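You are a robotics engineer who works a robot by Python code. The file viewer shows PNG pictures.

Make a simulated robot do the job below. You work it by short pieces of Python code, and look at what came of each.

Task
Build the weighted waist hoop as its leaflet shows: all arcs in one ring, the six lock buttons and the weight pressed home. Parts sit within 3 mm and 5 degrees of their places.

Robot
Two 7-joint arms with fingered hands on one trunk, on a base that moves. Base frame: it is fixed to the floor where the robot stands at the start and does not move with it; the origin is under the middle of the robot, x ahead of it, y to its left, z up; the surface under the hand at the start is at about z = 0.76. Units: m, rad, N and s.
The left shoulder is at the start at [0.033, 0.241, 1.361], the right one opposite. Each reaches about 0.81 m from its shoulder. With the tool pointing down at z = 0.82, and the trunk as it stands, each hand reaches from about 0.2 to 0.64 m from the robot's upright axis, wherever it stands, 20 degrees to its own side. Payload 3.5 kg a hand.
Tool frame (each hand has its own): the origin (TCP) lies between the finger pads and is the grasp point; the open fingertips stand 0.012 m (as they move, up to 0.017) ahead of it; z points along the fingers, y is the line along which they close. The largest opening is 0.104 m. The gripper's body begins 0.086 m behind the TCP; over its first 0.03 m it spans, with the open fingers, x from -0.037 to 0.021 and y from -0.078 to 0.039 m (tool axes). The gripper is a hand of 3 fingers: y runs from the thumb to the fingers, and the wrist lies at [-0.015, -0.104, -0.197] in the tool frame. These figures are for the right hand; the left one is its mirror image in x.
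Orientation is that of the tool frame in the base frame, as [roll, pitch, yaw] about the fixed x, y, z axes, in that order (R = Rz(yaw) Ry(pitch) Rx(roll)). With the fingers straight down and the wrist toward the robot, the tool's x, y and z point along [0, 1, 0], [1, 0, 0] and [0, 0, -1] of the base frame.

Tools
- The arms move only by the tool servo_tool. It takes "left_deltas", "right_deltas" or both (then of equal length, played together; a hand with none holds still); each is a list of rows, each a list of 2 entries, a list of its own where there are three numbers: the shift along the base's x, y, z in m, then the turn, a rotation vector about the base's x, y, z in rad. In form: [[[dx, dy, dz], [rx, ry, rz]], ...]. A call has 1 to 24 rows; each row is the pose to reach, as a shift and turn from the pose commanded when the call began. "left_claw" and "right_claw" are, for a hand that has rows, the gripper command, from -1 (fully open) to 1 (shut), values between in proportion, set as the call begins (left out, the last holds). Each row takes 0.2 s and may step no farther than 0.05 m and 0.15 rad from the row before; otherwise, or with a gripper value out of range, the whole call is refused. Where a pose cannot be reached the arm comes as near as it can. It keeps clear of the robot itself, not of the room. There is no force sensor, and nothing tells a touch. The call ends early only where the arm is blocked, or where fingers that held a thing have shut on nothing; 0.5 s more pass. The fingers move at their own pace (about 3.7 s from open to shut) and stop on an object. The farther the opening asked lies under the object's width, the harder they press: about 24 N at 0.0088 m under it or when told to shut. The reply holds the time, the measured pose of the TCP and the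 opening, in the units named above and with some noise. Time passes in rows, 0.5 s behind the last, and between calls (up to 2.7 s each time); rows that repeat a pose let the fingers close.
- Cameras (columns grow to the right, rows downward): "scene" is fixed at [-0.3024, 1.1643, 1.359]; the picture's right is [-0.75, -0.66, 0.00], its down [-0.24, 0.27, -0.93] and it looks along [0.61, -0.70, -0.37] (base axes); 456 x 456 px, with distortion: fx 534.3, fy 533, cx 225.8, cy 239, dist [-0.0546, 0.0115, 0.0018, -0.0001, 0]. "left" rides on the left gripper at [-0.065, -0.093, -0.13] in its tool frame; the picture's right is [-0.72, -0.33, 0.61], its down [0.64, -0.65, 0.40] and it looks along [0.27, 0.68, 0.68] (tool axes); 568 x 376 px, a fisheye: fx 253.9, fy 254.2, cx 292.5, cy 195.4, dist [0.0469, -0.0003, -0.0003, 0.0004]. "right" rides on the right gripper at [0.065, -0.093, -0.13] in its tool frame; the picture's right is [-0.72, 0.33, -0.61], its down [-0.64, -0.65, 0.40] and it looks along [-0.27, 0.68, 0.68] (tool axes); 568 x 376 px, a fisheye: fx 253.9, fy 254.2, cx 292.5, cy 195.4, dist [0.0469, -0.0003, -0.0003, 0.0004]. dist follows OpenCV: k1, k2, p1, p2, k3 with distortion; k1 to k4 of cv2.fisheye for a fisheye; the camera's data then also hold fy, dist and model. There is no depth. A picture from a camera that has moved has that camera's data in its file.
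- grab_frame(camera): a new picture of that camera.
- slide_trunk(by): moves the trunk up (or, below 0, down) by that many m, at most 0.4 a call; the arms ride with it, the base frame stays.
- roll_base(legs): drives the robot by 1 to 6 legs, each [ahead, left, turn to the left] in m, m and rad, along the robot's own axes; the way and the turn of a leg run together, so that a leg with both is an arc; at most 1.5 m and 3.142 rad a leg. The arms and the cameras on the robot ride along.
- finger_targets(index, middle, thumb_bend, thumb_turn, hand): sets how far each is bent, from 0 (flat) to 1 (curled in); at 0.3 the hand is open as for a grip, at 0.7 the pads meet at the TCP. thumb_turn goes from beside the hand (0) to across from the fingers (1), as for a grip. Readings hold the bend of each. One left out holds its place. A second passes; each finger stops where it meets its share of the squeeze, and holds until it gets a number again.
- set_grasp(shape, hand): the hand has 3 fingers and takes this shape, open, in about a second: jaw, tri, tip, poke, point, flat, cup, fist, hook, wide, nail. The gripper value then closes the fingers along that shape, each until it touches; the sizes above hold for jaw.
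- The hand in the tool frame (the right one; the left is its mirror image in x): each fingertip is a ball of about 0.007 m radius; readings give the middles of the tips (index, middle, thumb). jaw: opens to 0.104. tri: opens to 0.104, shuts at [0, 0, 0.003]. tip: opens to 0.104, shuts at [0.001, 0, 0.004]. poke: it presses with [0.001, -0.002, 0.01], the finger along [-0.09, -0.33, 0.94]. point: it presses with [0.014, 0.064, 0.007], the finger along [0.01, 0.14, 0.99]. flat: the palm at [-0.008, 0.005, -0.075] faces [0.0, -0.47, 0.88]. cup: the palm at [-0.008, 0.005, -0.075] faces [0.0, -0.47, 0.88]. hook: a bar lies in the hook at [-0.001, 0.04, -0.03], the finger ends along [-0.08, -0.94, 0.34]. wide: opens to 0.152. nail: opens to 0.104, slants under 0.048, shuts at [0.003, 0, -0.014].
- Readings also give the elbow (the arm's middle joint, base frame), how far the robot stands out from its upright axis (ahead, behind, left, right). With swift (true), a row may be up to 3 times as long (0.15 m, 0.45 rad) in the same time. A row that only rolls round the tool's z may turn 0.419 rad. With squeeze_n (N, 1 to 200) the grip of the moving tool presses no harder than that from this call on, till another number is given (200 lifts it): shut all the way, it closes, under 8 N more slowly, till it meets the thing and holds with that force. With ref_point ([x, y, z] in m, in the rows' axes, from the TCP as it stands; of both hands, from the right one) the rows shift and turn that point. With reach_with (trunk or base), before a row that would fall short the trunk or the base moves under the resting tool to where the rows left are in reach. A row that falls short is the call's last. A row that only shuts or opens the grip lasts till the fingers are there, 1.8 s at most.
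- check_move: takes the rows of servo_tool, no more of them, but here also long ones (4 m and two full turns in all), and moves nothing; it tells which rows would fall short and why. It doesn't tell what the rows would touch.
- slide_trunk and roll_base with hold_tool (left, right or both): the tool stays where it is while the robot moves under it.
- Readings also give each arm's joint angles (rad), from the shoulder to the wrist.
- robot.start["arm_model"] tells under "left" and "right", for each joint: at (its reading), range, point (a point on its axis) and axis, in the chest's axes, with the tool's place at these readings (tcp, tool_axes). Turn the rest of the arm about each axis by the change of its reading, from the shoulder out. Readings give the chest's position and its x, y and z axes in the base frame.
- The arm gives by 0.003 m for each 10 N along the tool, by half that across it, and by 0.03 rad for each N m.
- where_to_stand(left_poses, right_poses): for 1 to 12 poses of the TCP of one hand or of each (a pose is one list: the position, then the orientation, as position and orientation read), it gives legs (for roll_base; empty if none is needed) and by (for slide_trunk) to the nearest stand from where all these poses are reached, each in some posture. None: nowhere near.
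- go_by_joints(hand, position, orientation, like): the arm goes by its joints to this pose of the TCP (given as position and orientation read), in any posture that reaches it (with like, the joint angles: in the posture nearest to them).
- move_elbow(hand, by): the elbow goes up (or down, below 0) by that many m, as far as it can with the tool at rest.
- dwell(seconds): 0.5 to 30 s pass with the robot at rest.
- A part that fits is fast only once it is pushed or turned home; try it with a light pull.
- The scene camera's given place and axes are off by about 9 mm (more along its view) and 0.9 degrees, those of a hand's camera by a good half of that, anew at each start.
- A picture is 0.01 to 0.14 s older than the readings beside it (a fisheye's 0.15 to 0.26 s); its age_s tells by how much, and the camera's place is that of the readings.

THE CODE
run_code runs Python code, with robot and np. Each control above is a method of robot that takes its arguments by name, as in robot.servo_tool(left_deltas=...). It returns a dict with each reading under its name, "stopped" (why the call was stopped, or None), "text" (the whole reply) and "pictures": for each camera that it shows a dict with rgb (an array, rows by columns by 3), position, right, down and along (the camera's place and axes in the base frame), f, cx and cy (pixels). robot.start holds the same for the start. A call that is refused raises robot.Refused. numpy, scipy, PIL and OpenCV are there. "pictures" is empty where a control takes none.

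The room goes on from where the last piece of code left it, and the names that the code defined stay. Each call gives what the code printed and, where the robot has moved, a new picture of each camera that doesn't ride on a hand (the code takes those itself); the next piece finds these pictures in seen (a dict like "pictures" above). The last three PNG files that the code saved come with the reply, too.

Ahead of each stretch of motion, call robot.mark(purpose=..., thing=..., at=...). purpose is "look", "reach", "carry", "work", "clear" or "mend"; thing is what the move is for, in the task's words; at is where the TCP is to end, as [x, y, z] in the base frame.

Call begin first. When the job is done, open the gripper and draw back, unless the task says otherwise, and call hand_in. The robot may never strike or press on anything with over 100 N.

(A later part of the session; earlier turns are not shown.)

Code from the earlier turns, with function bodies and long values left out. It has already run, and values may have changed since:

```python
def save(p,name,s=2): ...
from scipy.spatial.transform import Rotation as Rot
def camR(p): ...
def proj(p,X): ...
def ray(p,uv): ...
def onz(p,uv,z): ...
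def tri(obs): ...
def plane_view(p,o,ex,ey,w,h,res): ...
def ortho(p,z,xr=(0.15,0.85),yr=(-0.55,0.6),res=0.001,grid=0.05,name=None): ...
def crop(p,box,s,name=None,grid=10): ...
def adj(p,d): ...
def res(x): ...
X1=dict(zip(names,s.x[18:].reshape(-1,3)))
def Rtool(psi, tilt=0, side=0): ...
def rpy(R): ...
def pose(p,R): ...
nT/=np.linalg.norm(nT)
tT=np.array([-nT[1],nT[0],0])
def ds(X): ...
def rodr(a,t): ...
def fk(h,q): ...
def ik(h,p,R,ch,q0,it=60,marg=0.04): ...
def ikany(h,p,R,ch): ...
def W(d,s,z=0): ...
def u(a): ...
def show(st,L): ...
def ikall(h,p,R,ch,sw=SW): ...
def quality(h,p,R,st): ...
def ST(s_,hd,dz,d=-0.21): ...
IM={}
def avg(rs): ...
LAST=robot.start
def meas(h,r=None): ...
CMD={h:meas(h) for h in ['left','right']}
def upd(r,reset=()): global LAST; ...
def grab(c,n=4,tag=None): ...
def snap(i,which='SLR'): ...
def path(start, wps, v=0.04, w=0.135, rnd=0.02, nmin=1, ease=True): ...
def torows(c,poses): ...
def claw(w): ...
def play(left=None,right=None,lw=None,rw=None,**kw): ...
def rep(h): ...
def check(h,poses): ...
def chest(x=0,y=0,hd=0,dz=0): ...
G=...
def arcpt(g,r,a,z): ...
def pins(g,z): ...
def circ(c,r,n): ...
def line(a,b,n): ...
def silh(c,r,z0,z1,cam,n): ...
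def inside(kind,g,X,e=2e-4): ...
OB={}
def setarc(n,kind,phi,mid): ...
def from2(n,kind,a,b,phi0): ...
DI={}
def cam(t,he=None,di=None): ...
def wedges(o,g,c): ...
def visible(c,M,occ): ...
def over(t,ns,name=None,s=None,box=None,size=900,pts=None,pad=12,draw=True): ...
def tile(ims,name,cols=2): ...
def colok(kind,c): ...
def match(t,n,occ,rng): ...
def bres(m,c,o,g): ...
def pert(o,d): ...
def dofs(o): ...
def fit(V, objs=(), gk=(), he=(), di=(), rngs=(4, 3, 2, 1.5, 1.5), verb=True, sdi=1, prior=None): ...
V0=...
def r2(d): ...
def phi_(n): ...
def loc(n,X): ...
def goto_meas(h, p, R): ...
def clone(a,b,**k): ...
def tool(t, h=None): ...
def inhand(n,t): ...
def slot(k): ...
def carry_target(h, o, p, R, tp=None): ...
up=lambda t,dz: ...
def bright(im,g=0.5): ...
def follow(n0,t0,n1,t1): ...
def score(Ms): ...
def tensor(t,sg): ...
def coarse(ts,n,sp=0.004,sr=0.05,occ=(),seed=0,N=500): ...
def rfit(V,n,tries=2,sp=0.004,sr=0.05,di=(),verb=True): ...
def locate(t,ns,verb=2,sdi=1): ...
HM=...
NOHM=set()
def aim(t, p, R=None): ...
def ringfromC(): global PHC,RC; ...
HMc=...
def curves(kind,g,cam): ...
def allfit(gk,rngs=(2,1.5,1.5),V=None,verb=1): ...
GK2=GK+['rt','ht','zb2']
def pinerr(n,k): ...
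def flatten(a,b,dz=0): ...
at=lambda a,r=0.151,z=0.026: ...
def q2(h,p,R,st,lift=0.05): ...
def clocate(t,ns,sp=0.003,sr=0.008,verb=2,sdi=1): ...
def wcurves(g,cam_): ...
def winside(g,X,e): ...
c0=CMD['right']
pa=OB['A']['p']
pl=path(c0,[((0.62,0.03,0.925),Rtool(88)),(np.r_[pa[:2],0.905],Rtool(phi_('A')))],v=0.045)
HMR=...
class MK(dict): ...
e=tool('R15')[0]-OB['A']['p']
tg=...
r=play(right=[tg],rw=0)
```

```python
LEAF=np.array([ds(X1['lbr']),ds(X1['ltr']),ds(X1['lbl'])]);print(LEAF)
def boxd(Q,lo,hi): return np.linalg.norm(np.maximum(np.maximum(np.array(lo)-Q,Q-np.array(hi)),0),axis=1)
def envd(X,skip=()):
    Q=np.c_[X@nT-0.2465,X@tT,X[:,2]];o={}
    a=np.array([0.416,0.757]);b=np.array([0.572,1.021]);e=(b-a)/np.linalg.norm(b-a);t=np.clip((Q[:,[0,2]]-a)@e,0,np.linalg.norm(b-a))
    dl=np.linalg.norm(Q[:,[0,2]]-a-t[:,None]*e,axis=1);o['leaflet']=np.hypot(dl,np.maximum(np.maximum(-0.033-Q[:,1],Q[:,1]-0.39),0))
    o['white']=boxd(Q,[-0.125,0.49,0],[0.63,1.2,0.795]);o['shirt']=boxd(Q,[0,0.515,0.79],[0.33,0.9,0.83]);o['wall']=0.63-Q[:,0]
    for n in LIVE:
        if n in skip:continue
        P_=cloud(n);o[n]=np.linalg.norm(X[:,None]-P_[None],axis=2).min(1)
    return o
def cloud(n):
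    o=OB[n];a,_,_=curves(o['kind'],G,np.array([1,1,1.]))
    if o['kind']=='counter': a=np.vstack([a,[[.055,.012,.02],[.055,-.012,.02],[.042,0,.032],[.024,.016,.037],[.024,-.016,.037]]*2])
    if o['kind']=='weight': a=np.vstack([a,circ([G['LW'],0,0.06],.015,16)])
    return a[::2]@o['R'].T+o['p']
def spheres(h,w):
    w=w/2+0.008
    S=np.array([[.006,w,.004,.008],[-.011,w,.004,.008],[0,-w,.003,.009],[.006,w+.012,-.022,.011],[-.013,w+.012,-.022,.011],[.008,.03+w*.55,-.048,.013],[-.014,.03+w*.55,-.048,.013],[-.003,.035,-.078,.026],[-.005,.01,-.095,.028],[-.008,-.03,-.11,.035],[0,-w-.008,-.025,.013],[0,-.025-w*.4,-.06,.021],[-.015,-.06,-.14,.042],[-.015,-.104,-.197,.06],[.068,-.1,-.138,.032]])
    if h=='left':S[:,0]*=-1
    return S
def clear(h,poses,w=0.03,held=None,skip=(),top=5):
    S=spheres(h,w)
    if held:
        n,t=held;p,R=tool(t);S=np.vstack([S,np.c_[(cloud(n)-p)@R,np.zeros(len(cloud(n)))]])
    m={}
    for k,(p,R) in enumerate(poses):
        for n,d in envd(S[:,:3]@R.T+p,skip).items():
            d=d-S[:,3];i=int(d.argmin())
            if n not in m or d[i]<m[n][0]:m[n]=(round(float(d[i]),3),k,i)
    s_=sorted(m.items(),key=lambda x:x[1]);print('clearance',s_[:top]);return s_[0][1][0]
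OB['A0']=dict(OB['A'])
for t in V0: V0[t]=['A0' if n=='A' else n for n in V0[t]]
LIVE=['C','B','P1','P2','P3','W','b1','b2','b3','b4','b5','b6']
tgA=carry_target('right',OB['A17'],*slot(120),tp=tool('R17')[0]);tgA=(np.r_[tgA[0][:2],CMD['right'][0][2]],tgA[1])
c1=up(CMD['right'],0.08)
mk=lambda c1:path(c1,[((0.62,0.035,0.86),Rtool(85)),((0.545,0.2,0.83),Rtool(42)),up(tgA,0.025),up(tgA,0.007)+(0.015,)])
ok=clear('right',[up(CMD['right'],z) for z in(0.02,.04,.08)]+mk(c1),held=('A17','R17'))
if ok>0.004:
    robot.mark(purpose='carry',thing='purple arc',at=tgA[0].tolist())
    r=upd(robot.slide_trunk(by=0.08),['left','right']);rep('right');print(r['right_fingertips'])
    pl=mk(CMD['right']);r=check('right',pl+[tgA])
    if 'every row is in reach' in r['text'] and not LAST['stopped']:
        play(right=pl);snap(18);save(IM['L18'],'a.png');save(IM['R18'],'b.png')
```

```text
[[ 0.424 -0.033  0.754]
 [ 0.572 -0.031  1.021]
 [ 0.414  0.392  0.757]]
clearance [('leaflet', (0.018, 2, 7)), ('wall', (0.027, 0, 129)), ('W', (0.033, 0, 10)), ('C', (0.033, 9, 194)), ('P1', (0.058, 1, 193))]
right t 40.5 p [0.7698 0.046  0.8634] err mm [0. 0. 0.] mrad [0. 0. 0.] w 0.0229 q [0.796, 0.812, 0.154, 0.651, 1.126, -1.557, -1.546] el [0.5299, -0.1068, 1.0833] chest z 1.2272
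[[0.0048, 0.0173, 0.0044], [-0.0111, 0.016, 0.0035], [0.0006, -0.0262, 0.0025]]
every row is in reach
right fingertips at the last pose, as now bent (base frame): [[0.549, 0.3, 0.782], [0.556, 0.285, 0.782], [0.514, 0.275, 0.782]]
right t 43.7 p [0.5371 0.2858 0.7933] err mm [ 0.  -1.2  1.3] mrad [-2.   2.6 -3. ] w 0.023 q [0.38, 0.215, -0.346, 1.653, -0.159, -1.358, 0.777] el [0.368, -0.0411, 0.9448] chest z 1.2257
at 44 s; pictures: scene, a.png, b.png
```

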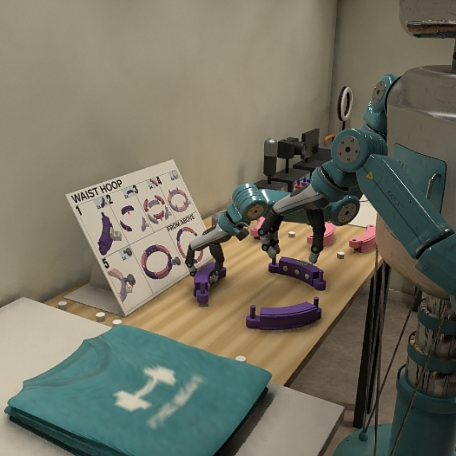

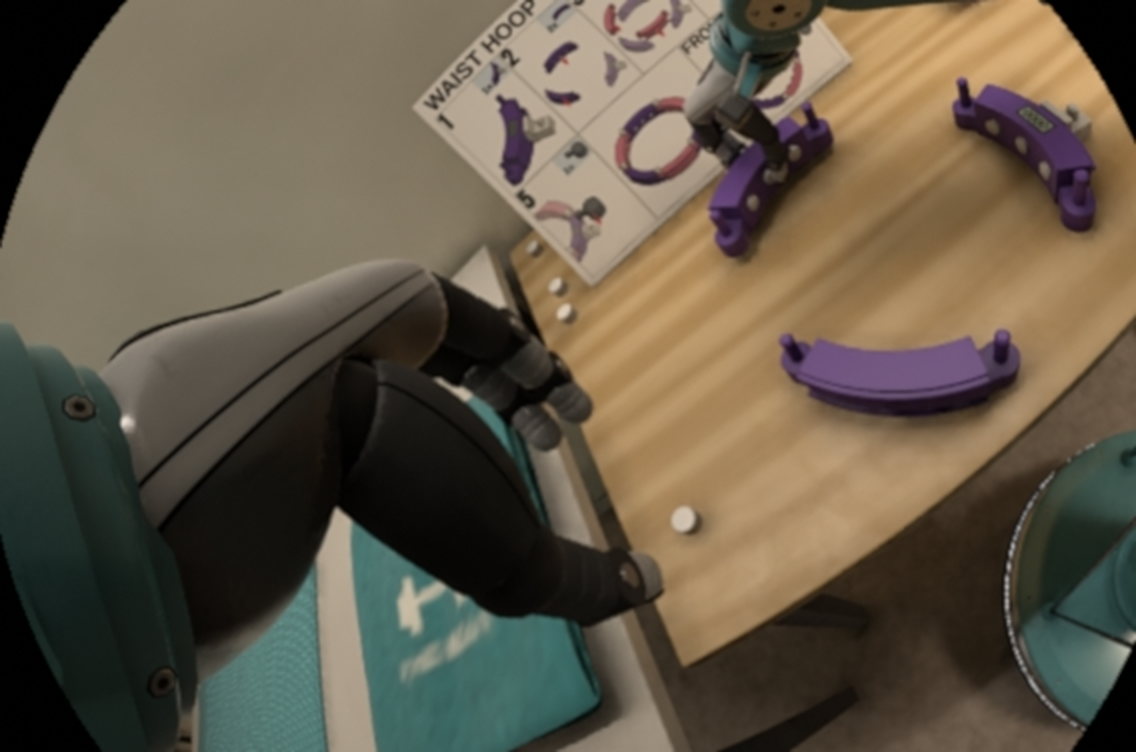

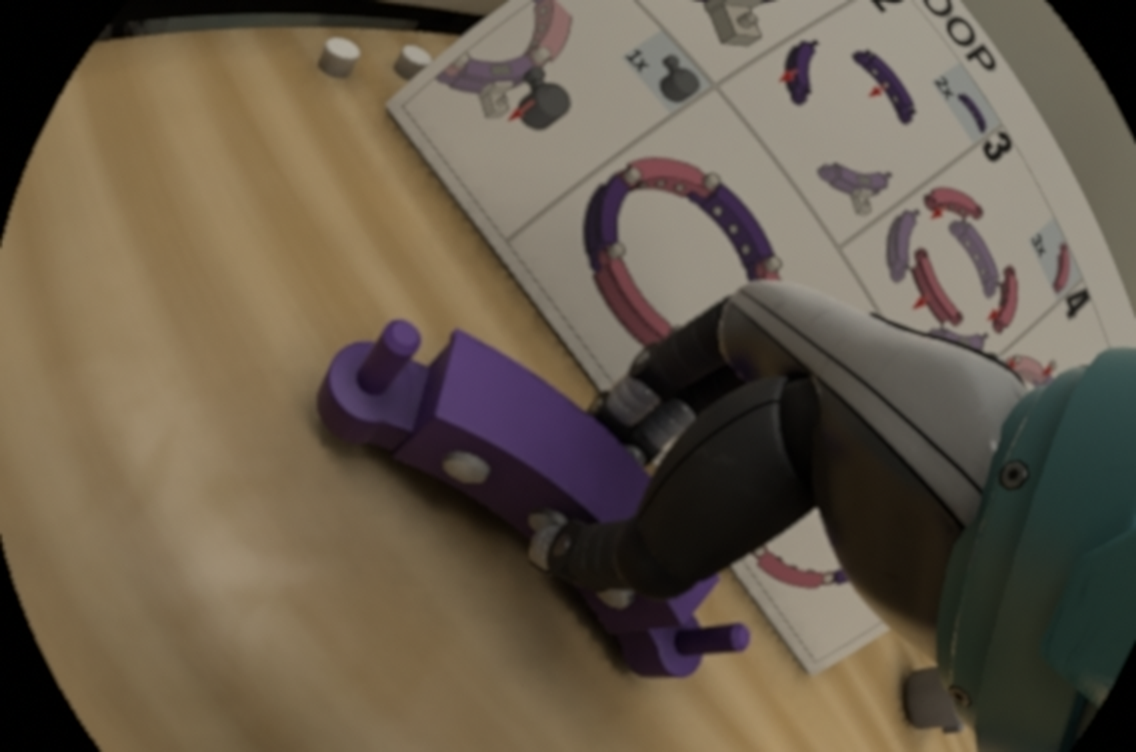

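```python
G.update(rh=0.0059,rh2=0.0072,Hl=0.0395,zh=0.038,hb2=0.0203)
_c2=curves
def curves(kind,g,cam):
    if kind!='pink': return _c2(kind,g,cam)
    ab=g['ab']/0.151;A=np.linspace(-ab,ab,25)
    E=[arcpt(g,-g['wi'],A,g['H']),arcpt(g,-g['wi'],A,0),arcpt(g,g['wo'],A,g['H']),arcpt(g,g['wr'],A,g['zt']),arcpt(g,g['wr'],A,g['zb']),arcpt(g,g['wo'],A,0),arcpt(g,g['wo'],A,g['zt']),arcpt(g,g['wr'],A,g['zb2'])]
    for sg,c in zip((-1,1),pins(g,0)):
        a=sg*ab
        E+=[line(arcpt(g,-g['wi'],a,0),arcpt(g,-g['wi'],a,g['H']),8),circ(c+[0,0,g['Hl']],g['rb'],36),circ(c+[0,0,g['hb2']],g['rb'],36),circ(c+[0,0,g['zh']],g['rh'],24),circ(c+[0,0,g['Hl']],g['rh2'],24)]+silh(c,g['rb'],g['hb2'],g['Hl'],cam,7)
    return np.vstack([e[:-1] for e in E]),np.vstack([e[1:] for e in E]),np.concatenate([[i]*(len(e)-1) for i,e in enumerate(E)])
_in=inside
def inside(kind,g,X,e=2e-4):
    if kind!='pink': return _in(kind,g,X,e)
    x,y,z=X[...,0],X[...,1],X[...,2]
    r=np.hypot(x+g['R'],y)-g['R'];a=np.abs(np.arctan2(y,x+g['R']));ab=(g['ab']-e)/0.151
    m=(a<ab)&(r>-g['wi']+e)&(((r<g['wo']-e)&(z>e)&(z<g['H']-e))|((r<g['wr']-e)&(z>g['zb']+e)&(z<g['zt']-e)))
    c=pins(g,0)[1];d=np.hypot(x-c[0],np.abs(y)-c[1]);rr=g['rh']+np.clip((z-g['zh'])/(g['Hl']-g['zh']),0,1)*(g['rh2']-g['rh'])
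    m|=(d<g['rb']-e)&(z>g['hb2']+e)&(z<g['Hl']-e)&(d>rr+e)
    m|=(a>ab-.02)&(a<np.radians(27))&(np.abs(r)<0.011)&(z>g['hb2']-4e-4)&(z<g['Hl']+3e-4)&(d>0.012)
    return m
LL=['B','C','b3','b4','b5','b6']
clocate('L18',LL,sdi=2);locate('R18',['b3']);follow('A17','R17','A18','R18')
V={'L18':['A18']+LL,'R18':['A18','b3'],'S18':['A18','B']}
rfit({'R18':['A18']},'A18',sp=.002,sr=.02);fit(V,['A18'],di=['L18','R18'],verb=2,sdi=1.5)
V0.update(V);V0['R17']=['A17','C','P1']
GK3=GK2+['rh2','Hl','zh','hb2']
Ms=allfit(GK3);ringfromC();print(pinerr('B',240));print(pinerr('A18',120))
tile([over('L18',['A18']),over('S18',['A18'])],'a.png');over('R16',['P1'],'b.png',box=[0,175,90,290]);
```

```text
L18/B:119,0.10 L18/C:138,0.09 L18/b3:43,0.20 L18/b4:43,0.16 L18/b5:39,0.13 L18/b6:43,0.13
 L18 [ 0.49  1.48 -1.31  2.35 -0.67  1.11] sd [0.42 0.5  0.35 1.14 0.9  0.84]
R18/b3:49,0.09
 R18 [-0.08 -0.46 -0.38  3.26 -1.53  0.78] sd [0.86 0.87 0.9  2.98 3.31 3.62]
R18/A18:159,0.18
A18 [0.5368 0.2889 0.7668] [ 0.29 -1.51 25.31] sd [0.14 0.08 0.18 2.57 2.96 1.44]
L18/A18:129,0.13 L18/B:119,0.10 L18/C:135,0.10 L18/b3:43,0.18 L18/b4:43,0.23 L18/b5:39,0.17 L18/b6:43,0.13 R18/A18:159,0.16 R18/b3:49,0.11 S18/A18:118,0.30 S18/B:110,0.10
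A18 [0.5372 0.289  0.7671] [ 0.08 -1.62 25.39] sd [0.44 0.24 0.39 2.81 4.88 2.2 ]
 L18 [ 0.38  1.1  -1.29  1.54 -0.31  1.74] sd [0.41 0.47 0.34 1.08 0.89 0.81]
 R18 [-0.37 -0.46 -0.49  4.87  1.5  -1.74] sd [0.69 0.58 0.47 2.73 3.63 1.43]
S0/C0:169,0.12 S0/P1:44,0.17 S0/P2:40,0.09 S0/P3:41,0.16 S0/b1:38,0.11 S0/b2:41,0.09 S0/B0:83,0.12 S0/b3:17,0.11 S0/b4:34,0.15 S0/b5:30,0.16 S0/b6:21,0.10 L0/C0:88,0.17 L0/P1:58,0.17 L0/P2:59,0.09 L0/b1:41,0.11 L0/A0:88,0.10 L0/b3:40,0.11 R0/C0:86,0.14 R0/P1:49,0.11 R0/P3:71,0.08 R0/b1:40,0.13 R0/b2:18,0.13 R0/A0:71,0.14 L1/C0:150,0.15 L1/P1:63,0.09 L1/b1:46,0.07 L1/A0:95,0.12 L1/b3:45,0.10 L1/b4:29,0.15 R1/C0:113,0.12 R1/b1:30,0.11 R1/b2:40,0.13 R1/A0:90,0.14 L2/C0:116,0.17 L2/P1:53,0.27 L2/P2:78,0.09 L2/b1:49,0.08 L2/b2:50,0.08 L3/C3:115,0.16 L3/P1:46,0.16 L3/P2:46,0.07 L3/b1:49,0.10 L3/b2:51,0.12 R3/C3:107,0.13 R3/b1:29,0.13 R3/b2:40,0.17 R3/A0:92,0.17 L5/C5:121,0.14 L5/P3:86,0.10 L5/P2:60,0.10 L5/b2:51,0.08 R5/C5:81,0.18 R5/b1:29,0.11 R5/b2:40,0.18 R5/A0:91,0.14 L6/C:115,0.16 L6/P3:92,0.10 L6/P2:67,0.13 L6/b2:51,0.09 L7/C:117,0.20 L7/P3:97,0.15 L7/P2:81,0.14 L7/b2:48,0.08 L7/A0:98,0.14 R8/C:110,0.12 R8/b1:29,0.10 R8/b2:40,0.23 R8/A0:90,0.16 L8/C:157,0.15 L8/B0:92,0.10 L8/b3:49,0.08 L8/b4:50,0.09 L8/b5:29,0.10 L8/b6:47,0.17 L8/P1:47,0.14 L8/P2:32,0.26 L8/P3:48,0.19 L8/b1:36,0.37 S7/C:151,0.10 L9/B9:127,0.11 L9/C:148,0.12 L9/b3:51,0.08 L9/b4:51,0.11 L9/b5:26,0.13 L9/b6:51,0.17 S9/B9:71,0.11 L10/B10:148,0.09 L10/C:178,0.16 L10/P1:34,0.09 L10/A0:64,0.15 L10/b1:43,0.26 L10/b3:48,0.17 S10/B10:98,0.39 L12/B:135,0.09 L12/C:173,0.10 L12/P1:38,0.23 L12/A0:62,0.09 L12/b1:42,0.20 L12/b3:50,0.13 S13/B:114,0.10 L13/C:122,0.16 L13/P1:59,0.11 L13/P2:64,0.11 L13/P3:73,0.11 L13/b1:44,0.09 L13/b2:43,0.14 L14/B:120,0.10 L14/C:149,0.08 L14/b3:43,0.18 L14/b4:43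,0.16 L14/b5:39,0.12 L14/b6:43,0.15 R14/B:100,0.24 R14/b3:43,0.14 R14/b4:42,0.13 R14/b6:43,0.06 R14/A0:32,0.15 S14/B:110,0.11 S14/C:156,0.10 R15/A0:158,0.12 R15/C:100,0.12 R15/P1:60,0.20 R15/B:53,0.11 L15/B:121,0.10 L15/C:149,0.10 L15/b3:43,0.16 L15/b4:43,0.24 L15/b5:39,0.06 L15/b6:42,0.16 R16/A0:138,0.11 R16/C:65,0.12 R16/P1:67,0.19 L18/A18:132,0.14 L18/B:119,0.10 L18/C:136,0.10 L18/b3:43,0.17 L18/b4:43,0.23 L18/b5:39,0.16 L18/b6:43,0.11 R18/A18:159,0.12 R18/b3:49,0.11 S18/A18:117,0.29 S18/B:108,0.10 R17/A17:160,0.17 R17/C:16,0.08 R17/P1:69,0.18
A0 [0.7679 0.0444 0.7576] [  0.     0.   101.21] sd [0.57 0.63 1.47]
A17 [0.7677 0.0436 0.7572] [ 0.02  0.04 99.66] sd [0.62 0.68 1.79 3.96 3.34 2.25]
A18 [0.5368 0.2898 0.7678] [ 0.09 -1.9  25.41] sd [0.59 0.47 1.7  2.71 4.36 2.49]
B [0.2773 0.296  0.7576] [  0.     0.   147.58] sd [0.39 0.4  1.46]
B0 [0.3703 0.5163 0.7576] [  0.    0.  101.6] sd [0.52 0.52 2.11]
B10 [0.2775 0.2934 0.7662] [ -0.78   0.01 149.  ] sd [0.49 0.57 1.68 2.49 2.66 2.68]
B9 [0.3692 0.5202 0.7584] [  0.02  -0.75 105.03] sd [0.52 0.58 1.67 3.26 2.45 2.66]
C [0.3991 0.0647 0.7576] [  0.    0.  -92.1] sd [0.41 0.4  1.33]
C0 [0.4083 0.1019 0.7576] [  0.     0.   -66.19] sd [0.39 0.41 1.5 ]
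C3 [0.4081 0.102  0.7579] [  0.01  -0.15 -66.3 ] sd [0.46 0.5  1.71 3.06 2.26 2.09]
C5 [0.4048 0.0629 0.7595] [  1.45   1.23 -97.92] sd [0.48 0.5  1.7  2.64 2.84 2.11]
P1 [ 0.6751 -0.1334  0.7576] [   0.      0.   -147.76] sd [0.61 0.62 2.06]
P2 [ 0.4848 -0.2033  0.7576] [   0.      0.   -168.29] sd [0.61 0.61 2.14]
P3 [ 0.3719 -0.2625  0.7576] [   0.     0.  -171.4] sd [0.67 0.67 2.05]
b1 [ 0.5902 -0.1695  0.7576] [0. 0. 0.] sd [0.61 0.65]
b2 [ 0.3882 -0.1251  0.7576] [0. 0. 0.] sd [0.53 0.52]
b3 [0.5459 0.5536 0.7576] [0. 0. 0.] sd [0.63 0.6 ]
b4 [0.5989 0.5588 0.7576] [0. 0. 0.] sd [0.71 0.63]
b5 [0.7068 0.5862 0.7576] [0. 0. 0.] sd [0.95 0.76]
b6 [0.2572 0.481  0.7576] [0. 0. 0.] sd [0.5  0.51]
R=150.70(0.17) wi=14.77(0.03) wo=14.75(0.05) wr=18.81(0.04) H=39.81(0.09) ab=61.75(0.03) rb=13.91(0.03) hb=20.06(0.08) rp=5.49(0.02) hp=48.11(0.11) rh=6.23(0.07) zt=36.73(0.09) zb=3.05(0.20) rB=10.09(0.04) hB=14.58(0.09) zT=757.60(1.65) kS=-0.21(0.06) kL=-0.62(0.04) kR=-0.77(0.06) rt=3.62(0.04) ht=50.17(0.14) zb2=6.56(0.20) rh2=7.72(0.06) Hl=40.08(0.14) zh=38.68(0.24) hb2=20.61(0.14) 
 scene [ -2.86   0.05   5.9    7.04   3.34 -11.13] sd [1.56 1.77 1.75 0.75 1.21 0.84]

 left [ 1.99  2.7   2.17 -4.26  1.23 -2.73] sd [1.07 0.77 1.17 1.37 1.27 1.39]

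 right [-3.66  0.71 -9.12  3.81  8.45  4.7 ] sd [1.12 0.81 1.2  1.67 1.7  1.65]
[[ 0.68  0.3  -0.  ]
 [-0.04  0.75 -0.  ]]
[[-5.5   2.73  9.34]
 [ 0.35  5.66  9.58]]
at 44 s; pictures: a.png, b.png
```

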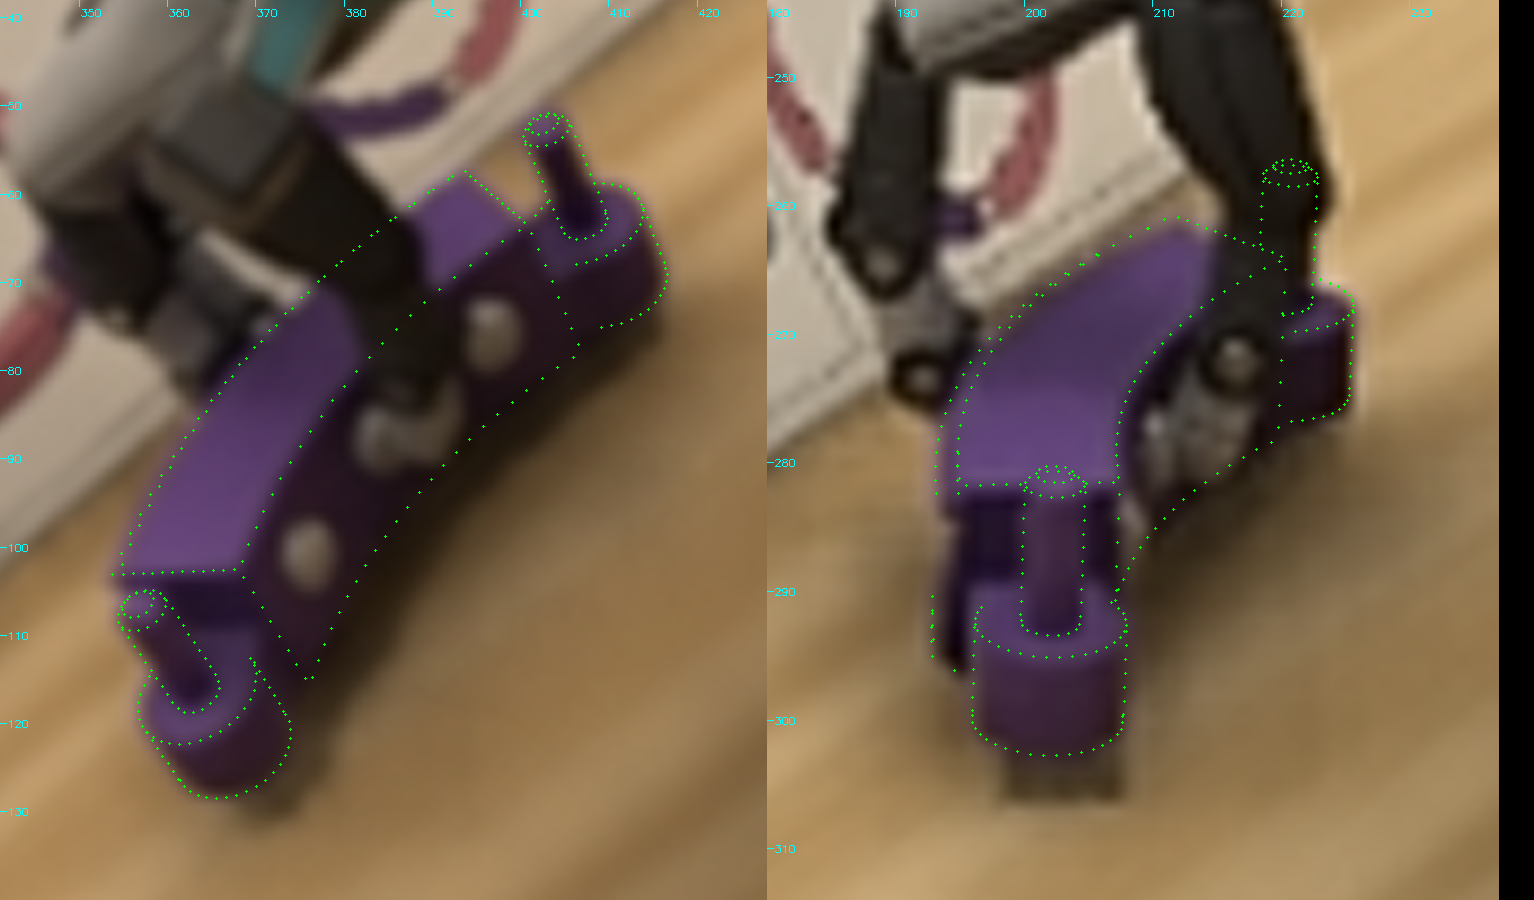

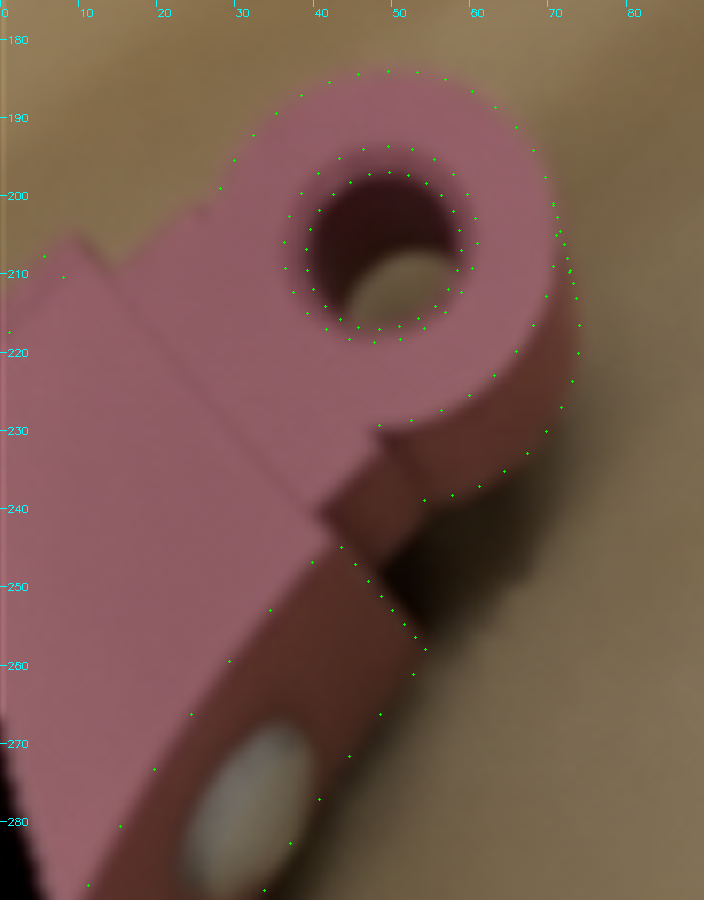

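```python
tg=up(carry_target('right',OB['A18'],*slot(120),tp=tool('R18')[0]),0.0015)
r=play(right=path(CMD['right'],[tg],v=0.01));snap(19)
def gaps(a,b,c='C'):
    pa,pb,pc=[loc(n,pins(G,0.04)) for n in(a,b,c)]
    return np.round([(np.linalg.norm((x-y)[:2])-G['R'])*1e3 for x,y in((pc[1],pa[0]),(pa[1],pb[0]),(pb[1],pc[0]))],2)
def measA(i,j):
    L,R,S,n='L%d'%i,'R%d'%i,'S%d'%i,'A%d'%i
    DI[L]=DI['L%d'%j].copy();locate(L,LL,verb=0,sdi=2);follow('A%d'%j,'R%d'%j,n,R)
    rfit({R:[n]},n,sp=.002,sr=.02,verb=0);fit({L:[n]+LL,R:[n,'b3'],S:[n]},[n],di=[L,R],verb=2,sdi=1.5);print(pinerr(n,120),gaps(n,'B'))
measA(19,18)
```

```text
right t 44.6 p [0.5401 0.2834 0.7845] err mm [ 1.1 -0.1  1.2] mrad [ 6.6 -1.5 -4.4] w 0.0227 q [0.379, 0.234, -0.337, 1.63, -0.098, -1.328, 0.731] el [0.375, -0.0466, 0.9476] chest z 1.2258
L19/A19:116,0.13 L19/B:119,0.10 L19/C:138,0.10 L19/b3:43,0.17 L19/b4:43,0.14 L19/b5:39,0.12 L19/b6:43,0.12 R19/A19:146,0.11 R19/b3:51,0.09 S19/A19:112,0.20
A19 [0.5371 0.2868 0.7575] [ 0.18 -0.14 27.25] sd [0.43 0.24 0.36 2.87 4.97 2.09]
 L19 [-0.5   1.18 -0.32  1.57 -0.26  0.14] sd [0.41 0.46 0.34 1.04 0.87 0.8 ]
 R19 [-2.03 -2.36 -0.15 -3.96  4.76  2.08] sd [0.69 0.58 0.43 2.59 3.64 1.36]
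[[-1.58  0.69 -0.43]
 [-0.06  1.48  0.05]] [-0.25 -0.77  0.68]
at 45 s; pictures: scene
```

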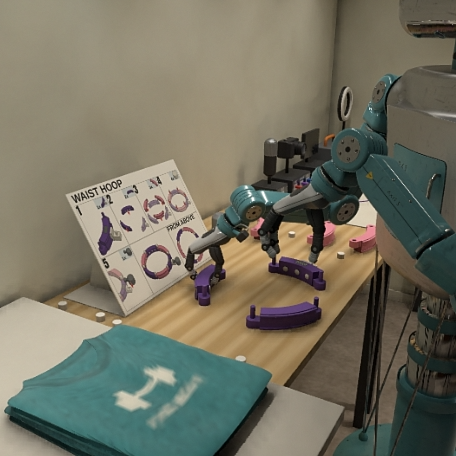

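```python
flatten('A19','A');p_,R_=slot(120)
tg=carry_target('right',OB['A'],p_+[0.0002,0.0002,0],R_,tp=tool('R19')[0])
play(right=[tg])
robot.mark(purpose='clear',thing='purple arc',at=(tg[0]+[0,0,0.1]).tolist())
r=play(right=[tg],rw=0.054);snap(20)
DI['L20']=DI['L19'].copy();locate('L20',LL,verb=0,sdi=2)
V={'L20':['A']+LL,'R20':['A','b3'],'S20':['A']}
fit({'L20':['A'],'S20':['A']},['A'],verb=0);clocate('R20',['A','b3'],verb=0)
fit(V,['A'],di=['L20','R20'],verb=2,sdi=2);print(pinerr('A',120),gaps('A','B'));V0.update(V)
tile([over('L20',['A']),over('R20',['A'])],'a.png')
```

```text
right t 45.2 p [0.5405 0.2824 0.7848] err mm [ 0.6 -0.3  1.5] mrad [ 3.6 -2.2 -4.8] w 0.0227 q [0.377, 0.239, -0.335, 1.632, -0.089, -1.323, 0.723] el [0.3723, -0.0465, 0.9459] chest z 1.2257
right t 46.6 p [0.5406 0.2823 0.7847] err mm [ 0.7 -0.4  1.4] mrad [ 4.4 -1.7 -6.8] w 0.0524 q [0.377, 0.239, -0.335, 1.632, -0.089, -1.323, 0.723] el [0.3723, -0.0465, 0.9459] chest z 1.2257
L20/A:114,0.13 L20/B:119,0.09 L20/C:138,0.11 L20/b3:43,0.21 L20/b4:43,0.13 L20/b5:39,0.11 L20/b6:43,0.12 R20/A:140,0.11 R20/b3:51,0.08 S20/A:101,0.13
A [0.5376 0.2854 0.7576] [ 0.   0.  29.1] sd [0.29 0.22 1.78]
 L20 [-0.55  1.43 -0.48  1.87 -0.37 -0.25] sd [0.42 0.47 0.34 1.06 0.88 0.8 ]
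 R20 [ 0.08 -1.64 -0.69 -1.28 -0.24 -0.82] sd [0.5  0.36 0.2  1.69 2.27 1.12]
[[ 1.37 -0.06  0.  ]
 [-1.39 -1.56  0.  ]] [ 0.68 -1.99  0.68]
at 47 s; pictures: scene, a.png
```

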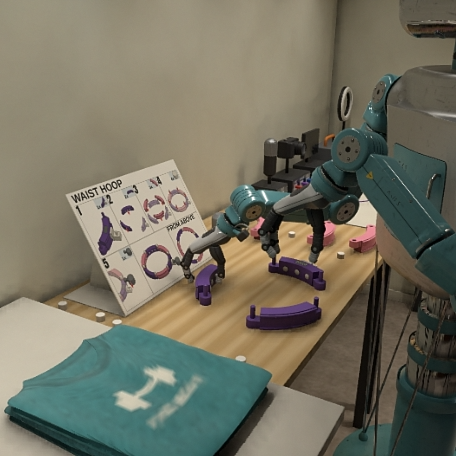

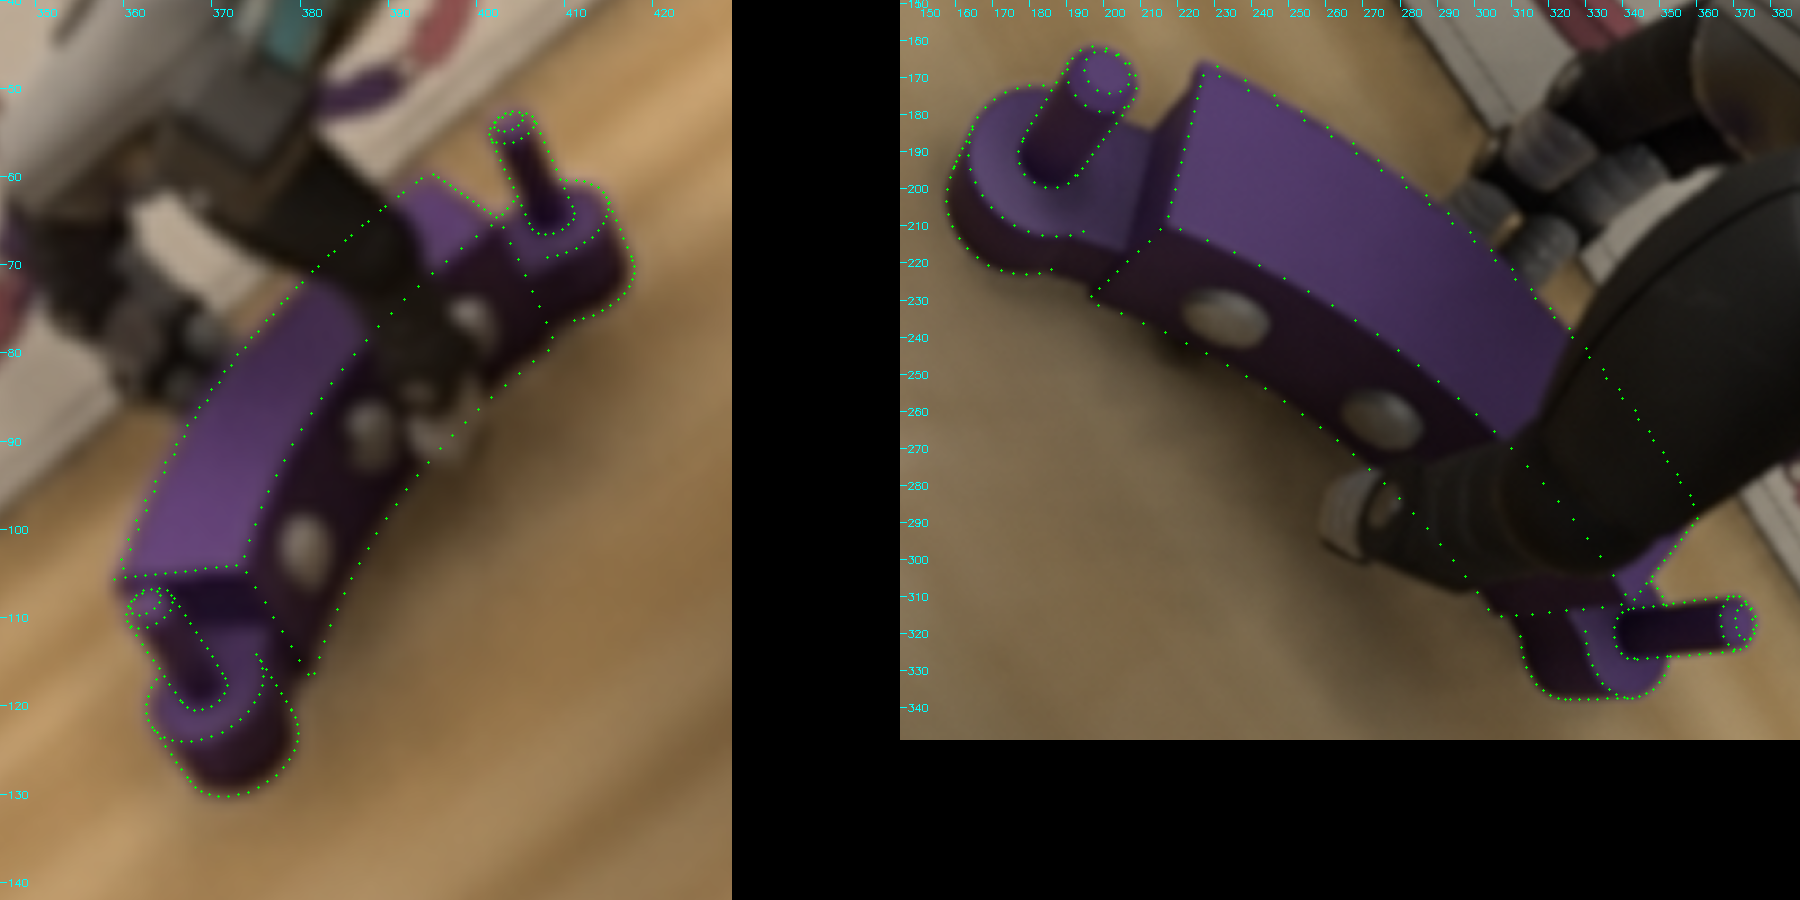

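```python
LIVE.append('A')
r=upd(robot.slide_trunk(by=0.085,hold_tool='left'),['left','right']);rep('left');rep('right')
pl=path(CMD['right'],[(OB['P1']['p']+[0,0,0.08],Rtool(phi_('P1')+180))],v=0.045)
ok=clear('right',pl+[up(pl[-1],-0.052)],w=0.054);r=check('right',pl+[up(pl[-1],-0.054)])
if 'every row is in reach' in r['text'] and not LAST['stopped']:
    robot.mark(purpose='reach',thing='pink arc',at=(OB['P1']['p']+[0,0,0.027]).tolist())
    play(right=pl);snap(21);save(IM['L21'],'a.png');save(IM['R21'],'b.png')
```

```text
left t 48.5 p [0.1945 0.4155 0.9914] err mm [0. 0. 0.] mrad [0. 0. 0.] w 0.0557 q [0.586, 0.63, -0.731, 2.094, 0.721, -1.339, 0.257] el [-0.1741, 0.3963, 1.1009] chest z 1.312
right t 48.5 p [0.5397 0.2824 0.8675] err mm [0. 0. 0.] mrad [0. 0. 0.] w 0.0526 q [0.342, 0.063, -0.15, 1.543, -0.201, -1.265, 0.529] el [0.3305, -0.0252, 1.0287] chest z 1.312
clearance [('P1', (0.011, 12, 2)), ('b1', (0.04, 12, 2)), ('A', (0.052, 2, 2)), ('leaflet', (0.053, 5, 4)), ('W', (0.055, 12, 3))]
every row is in reach
right fingertips at the last pose, as now bent (base frame): [[0.701, -0.111, 0.781], [0.71, -0.125, 0.781], [0.646, -0.152, 0.782]]
right t 51.9 p [ 0.6743 -0.1337  0.8385] err mm [-0.8 -0.3  0.9] mrad [-6.2 -3.2  0.5] w 0.0526 q [-0.595, 0.761, 0.487, 1.585, 0.906, -0.651, 0.021] el [0.362, -0.3223, 1.1286] chest z 1.3122
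at 52 s; pictures: scene, a.png, b.png
```

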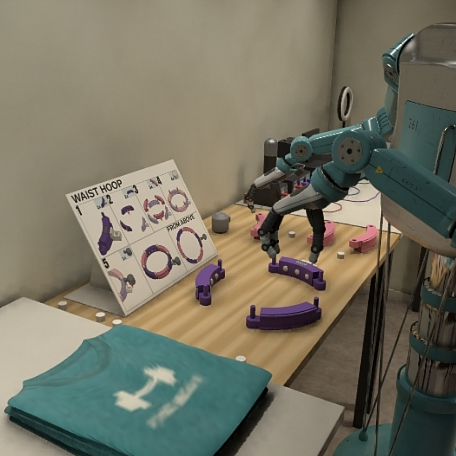

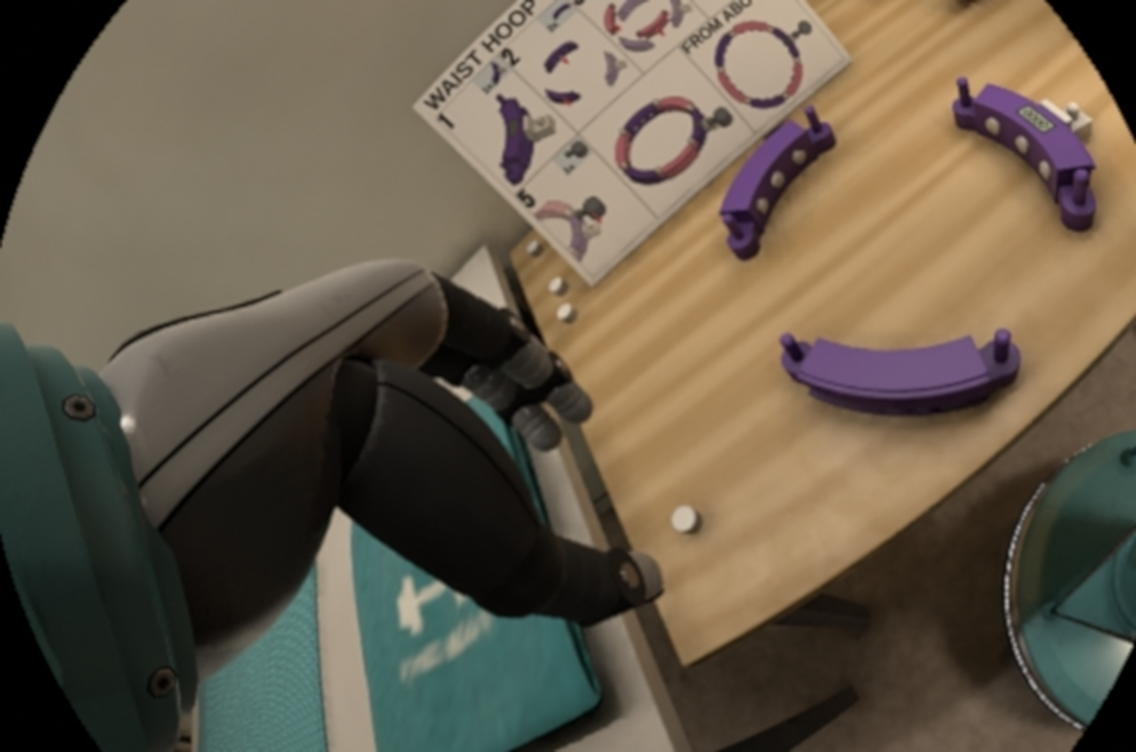

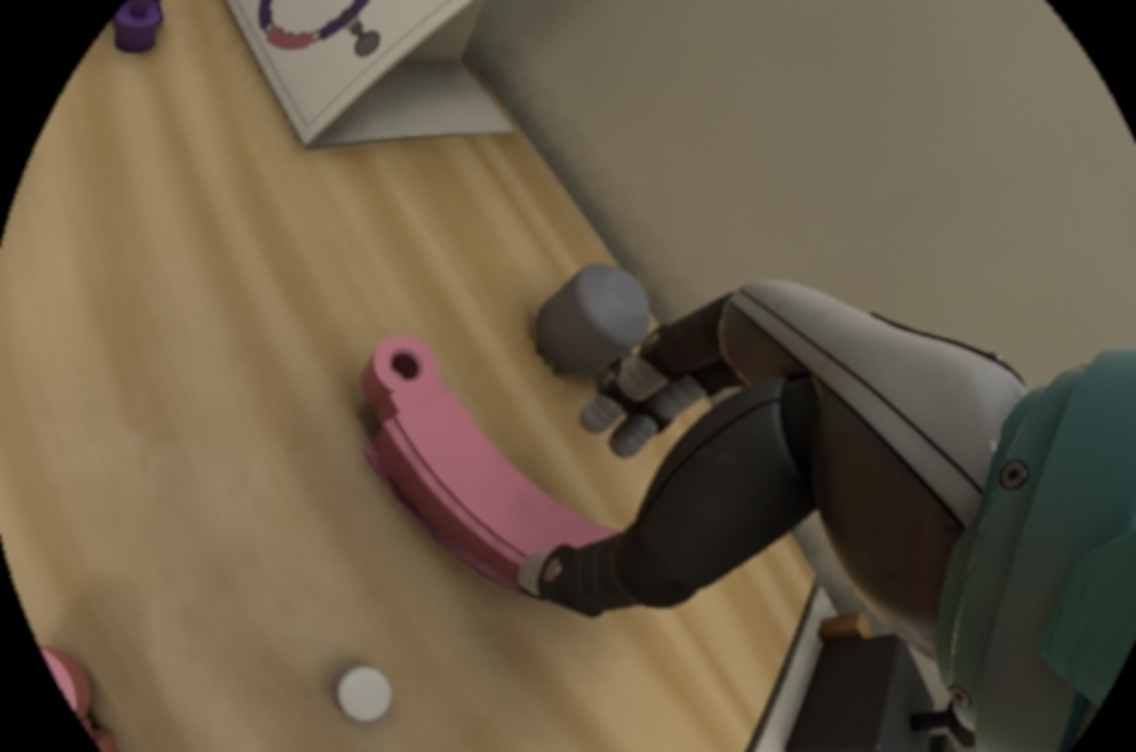

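```python
V0['R21']=['P1','b1','A'];clocate('R21',V0['R21'])
V0['L21']=['A']+LL;V0['S21']=['A','B'];DI['L21']=DI['L20'].copy();locate('L21',V0['L21'],verb=0,sdi=2)
fit({'L21':V0['L21'],'S21':['A']},['A'],di=['L21'],sdi=2);print(gaps('A','B'))
Rg=Rtool(phi_('P1')+180);tg=aim('R21',OB['P1']['p']+[0,0,0.026]+0.0025*Rg[:,0],Rg)
play(right=path(CMD['right'],[tg],v=0.03))
r=play(right=[tg],rw=0);print(r['right_fingertips'],r['right_bend'])
snap(22,'R');clone('P1','P1_22',flat=False);locate('R22',['b1'])
rfit({'R22':['P1_22','b1']},'P1_22',di=['R22'],verb=2);print(inhand('P1_22','R22'))
over('R22',['P1_22'],'a.png',size=1200);
```

```text
R21/P1:75,0.19 R21/b1:38,0.20 R21/A:29,0.18
 R21 [ 1.83 -0.02 -0.45 -1.5   1.6   0.19] sd [0.42 0.42 0.32 1.85 2.3  0.71]
L21/A:119,0.12 L21/B:120,0.09 L21/C:152,0.07 L21/b3:43,0.18 L21/b4:43,0.20 L21/b5:39,0.14 L21/b6:43,0.10 S21/A:123,0.11
A [0.5374 0.2854 0.7576] [ 0.    0.   29.17] sd [0.27 0.25 2.97]
[ 0.73 -2.18  0.68]
right t 53.8 p [ 0.6723 -0.1308  0.7824] err mm [-1.3 -1.   1.2] mrad [-6.2 -3.2  0.5] w 0.0526 q [-0.459, 0.73, 0.332, 1.379, 0.932, -0.518, -0.084] el [0.3648, -0.2997, 1.1087] chest z 1.3122
right t 55.8 p [ 0.6723 -0.1309  0.7822] err mm [-1.3 -1.1  1. ] mrad [-6.2 -3.2  0.5] w 0.0231 q [-0.459, 0.73, 0.332, 1.377, 0.934, -0.518, -0.086] el [0.3648, -0.2997, 1.1087] chest z 1.3122
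[[0.0064, 0.0184, 0.0036], [-0.0126, 0.0195, 0.0046], [0.0006, -0.0214, 0.0029]] [0.61, 0.6, 0.59, 1.0]
R22/b1:30,0.20
 R22 [-0.64  0.3   0.16  0.19 -0.03  0.66] sd [0.58 0.58 0.66 3.75 3.87 4.16]
R22/P1_22:119,0.13 R22/b1:30,0.20
P1_22 [ 0.6751 -0.1339  0.7574] [  -0.18   -0.02 -147.59] sd [0.34 0.46 0.77 4.74 4.99 5.74]
 R22 [-0.63  0.3   0.16  0.19 -0.04  0.67] sd [0.58 0.58 0.66 3.74 3.87 4.16]
(array([-0.0042,  0.0011,  0.0242]), array([[-0.0028, -0.9999, -0.0097],
       [-1.    ,  0.0028, -0.    ],
       [ 0.    ,  0.0097, -1.    ]]))
at 56 s; pictures: scene, a.png
```

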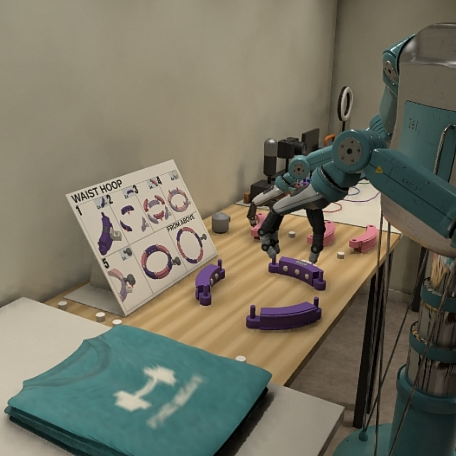

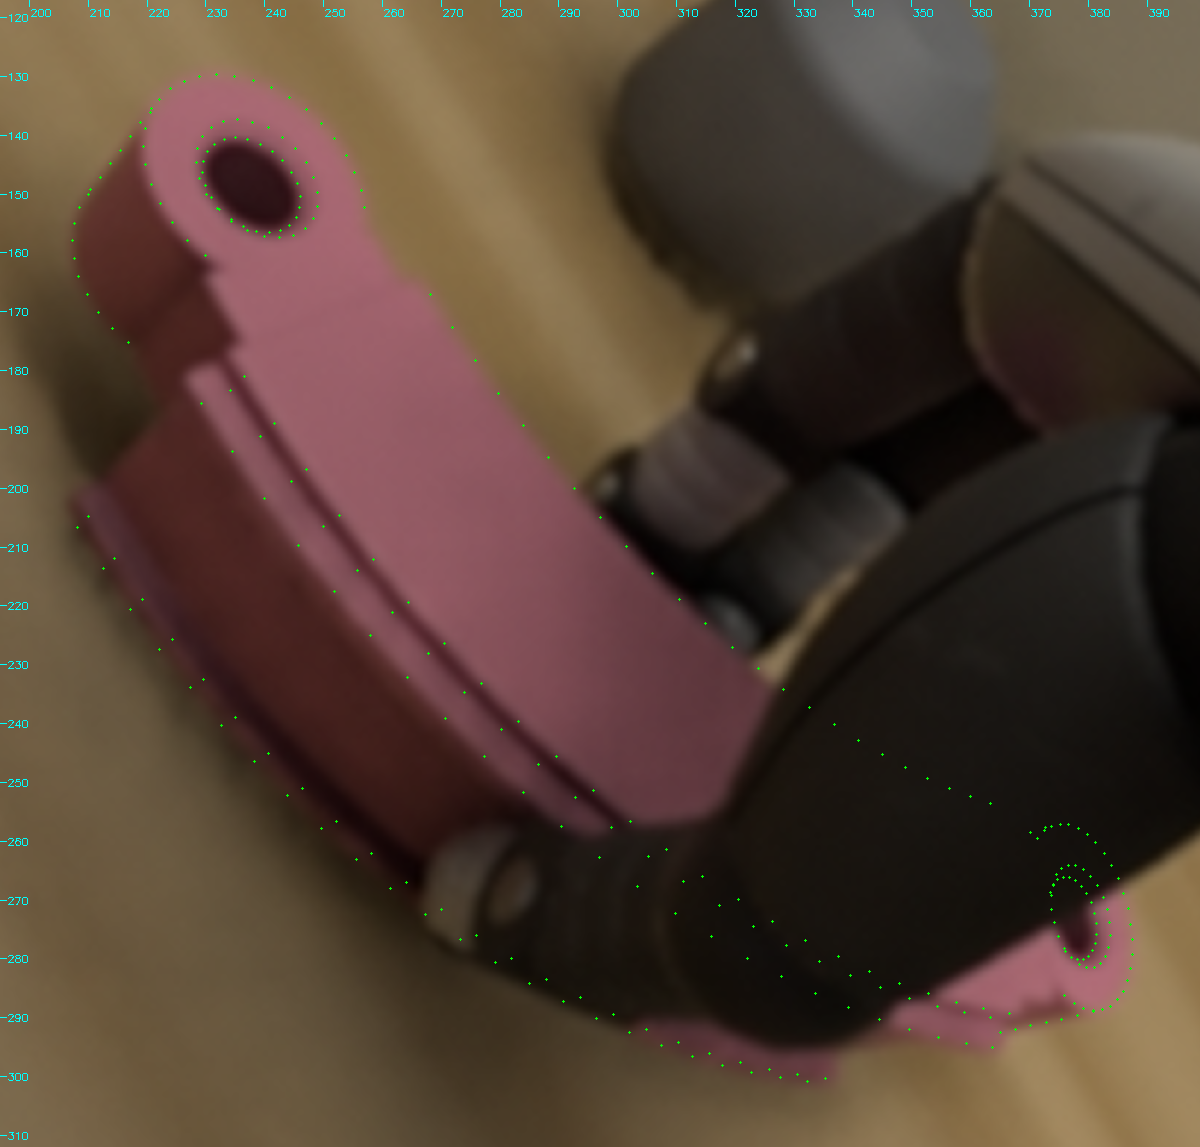

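```python
NB={60:('C','A'),180:('A','B'),300:('B','C')}
def pslot(k):
    a=loc(NB[k][0],pins(G,0))[1];b=loc(NB[k][1],pins(G,0))[0];v=b-a;ph=np.degrees(np.arctan2(v[1],v[0]))-90
    return (a+b)/2+u(ph)*G['R']*(1-np.cos(np.pi/6)),Rot.from_euler('z',ph,degrees=True).as_matrix()
def holeerr(n,k):
    hs=loc(n,pins(G,G['hb2']));ps=np.array([loc(NB[k][0],pins(G,G['hb2']))[1],loc(NB[k][1],pins(G,G['hb2']))[0]])
    return np.round((hs-ps)*1e3,2)
def retire(n):
    OB[n+'_0']=dict(OB[n])
    for t in V0: V0[t]=[n+'_0' if m==n else m for m in V0[t]]
    if n in LIVE:LIVE.remove(n)
retire('P1')
tg=carry_target('right',OB['P1_22'],*pslot(60),tp=tool('R22')[0]);c0=CMD['right']
pl=path(c0,[up(c0,0.04)+(0.025,),up(tg,0.068),up(tg,0.038)+(0.015,)])
ok=clear('right',pl,held=('P1_22','R22'));r=check('right',pl+[tg])
if 'every row is in reach' in r['text'] and ok>0.003:
    robot.mark(purpose='carry',thing='pink arc',at=tg[0].tolist())
    play(right=pl);snap(23);save(IM['L23'],'a.png');save(IM['R23'],'b.png')
```

```text
clearance [('C', (0.012, 20, 145)), ('A', (0.012, 20, 216)), ('leaflet', (0.038, 12, 208)), ('W', (0.039, 6, 246)), ('b1', (0.052, 0, 2))]
every row is in reach
right fingertips at the last pose, as now bent (base frame): [[0.513, 0.137, 0.779], [0.523, 0.153, 0.779], [0.551, 0.121, 0.78]]
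right t 60.3 p [0.533  0.1324 0.8207] err mm [-0.   0.6  1.3] mrad [ 4.2 -2.3 -1.5] w 0.0227 q [0.45, 0.703, -0.485, 1.169, 1.47, -1.386, -1.709] el [0.4666, -0.1271, 1.1028] chest z 1.3122
at 60 s; pictures: scene, a.png, b.png
```

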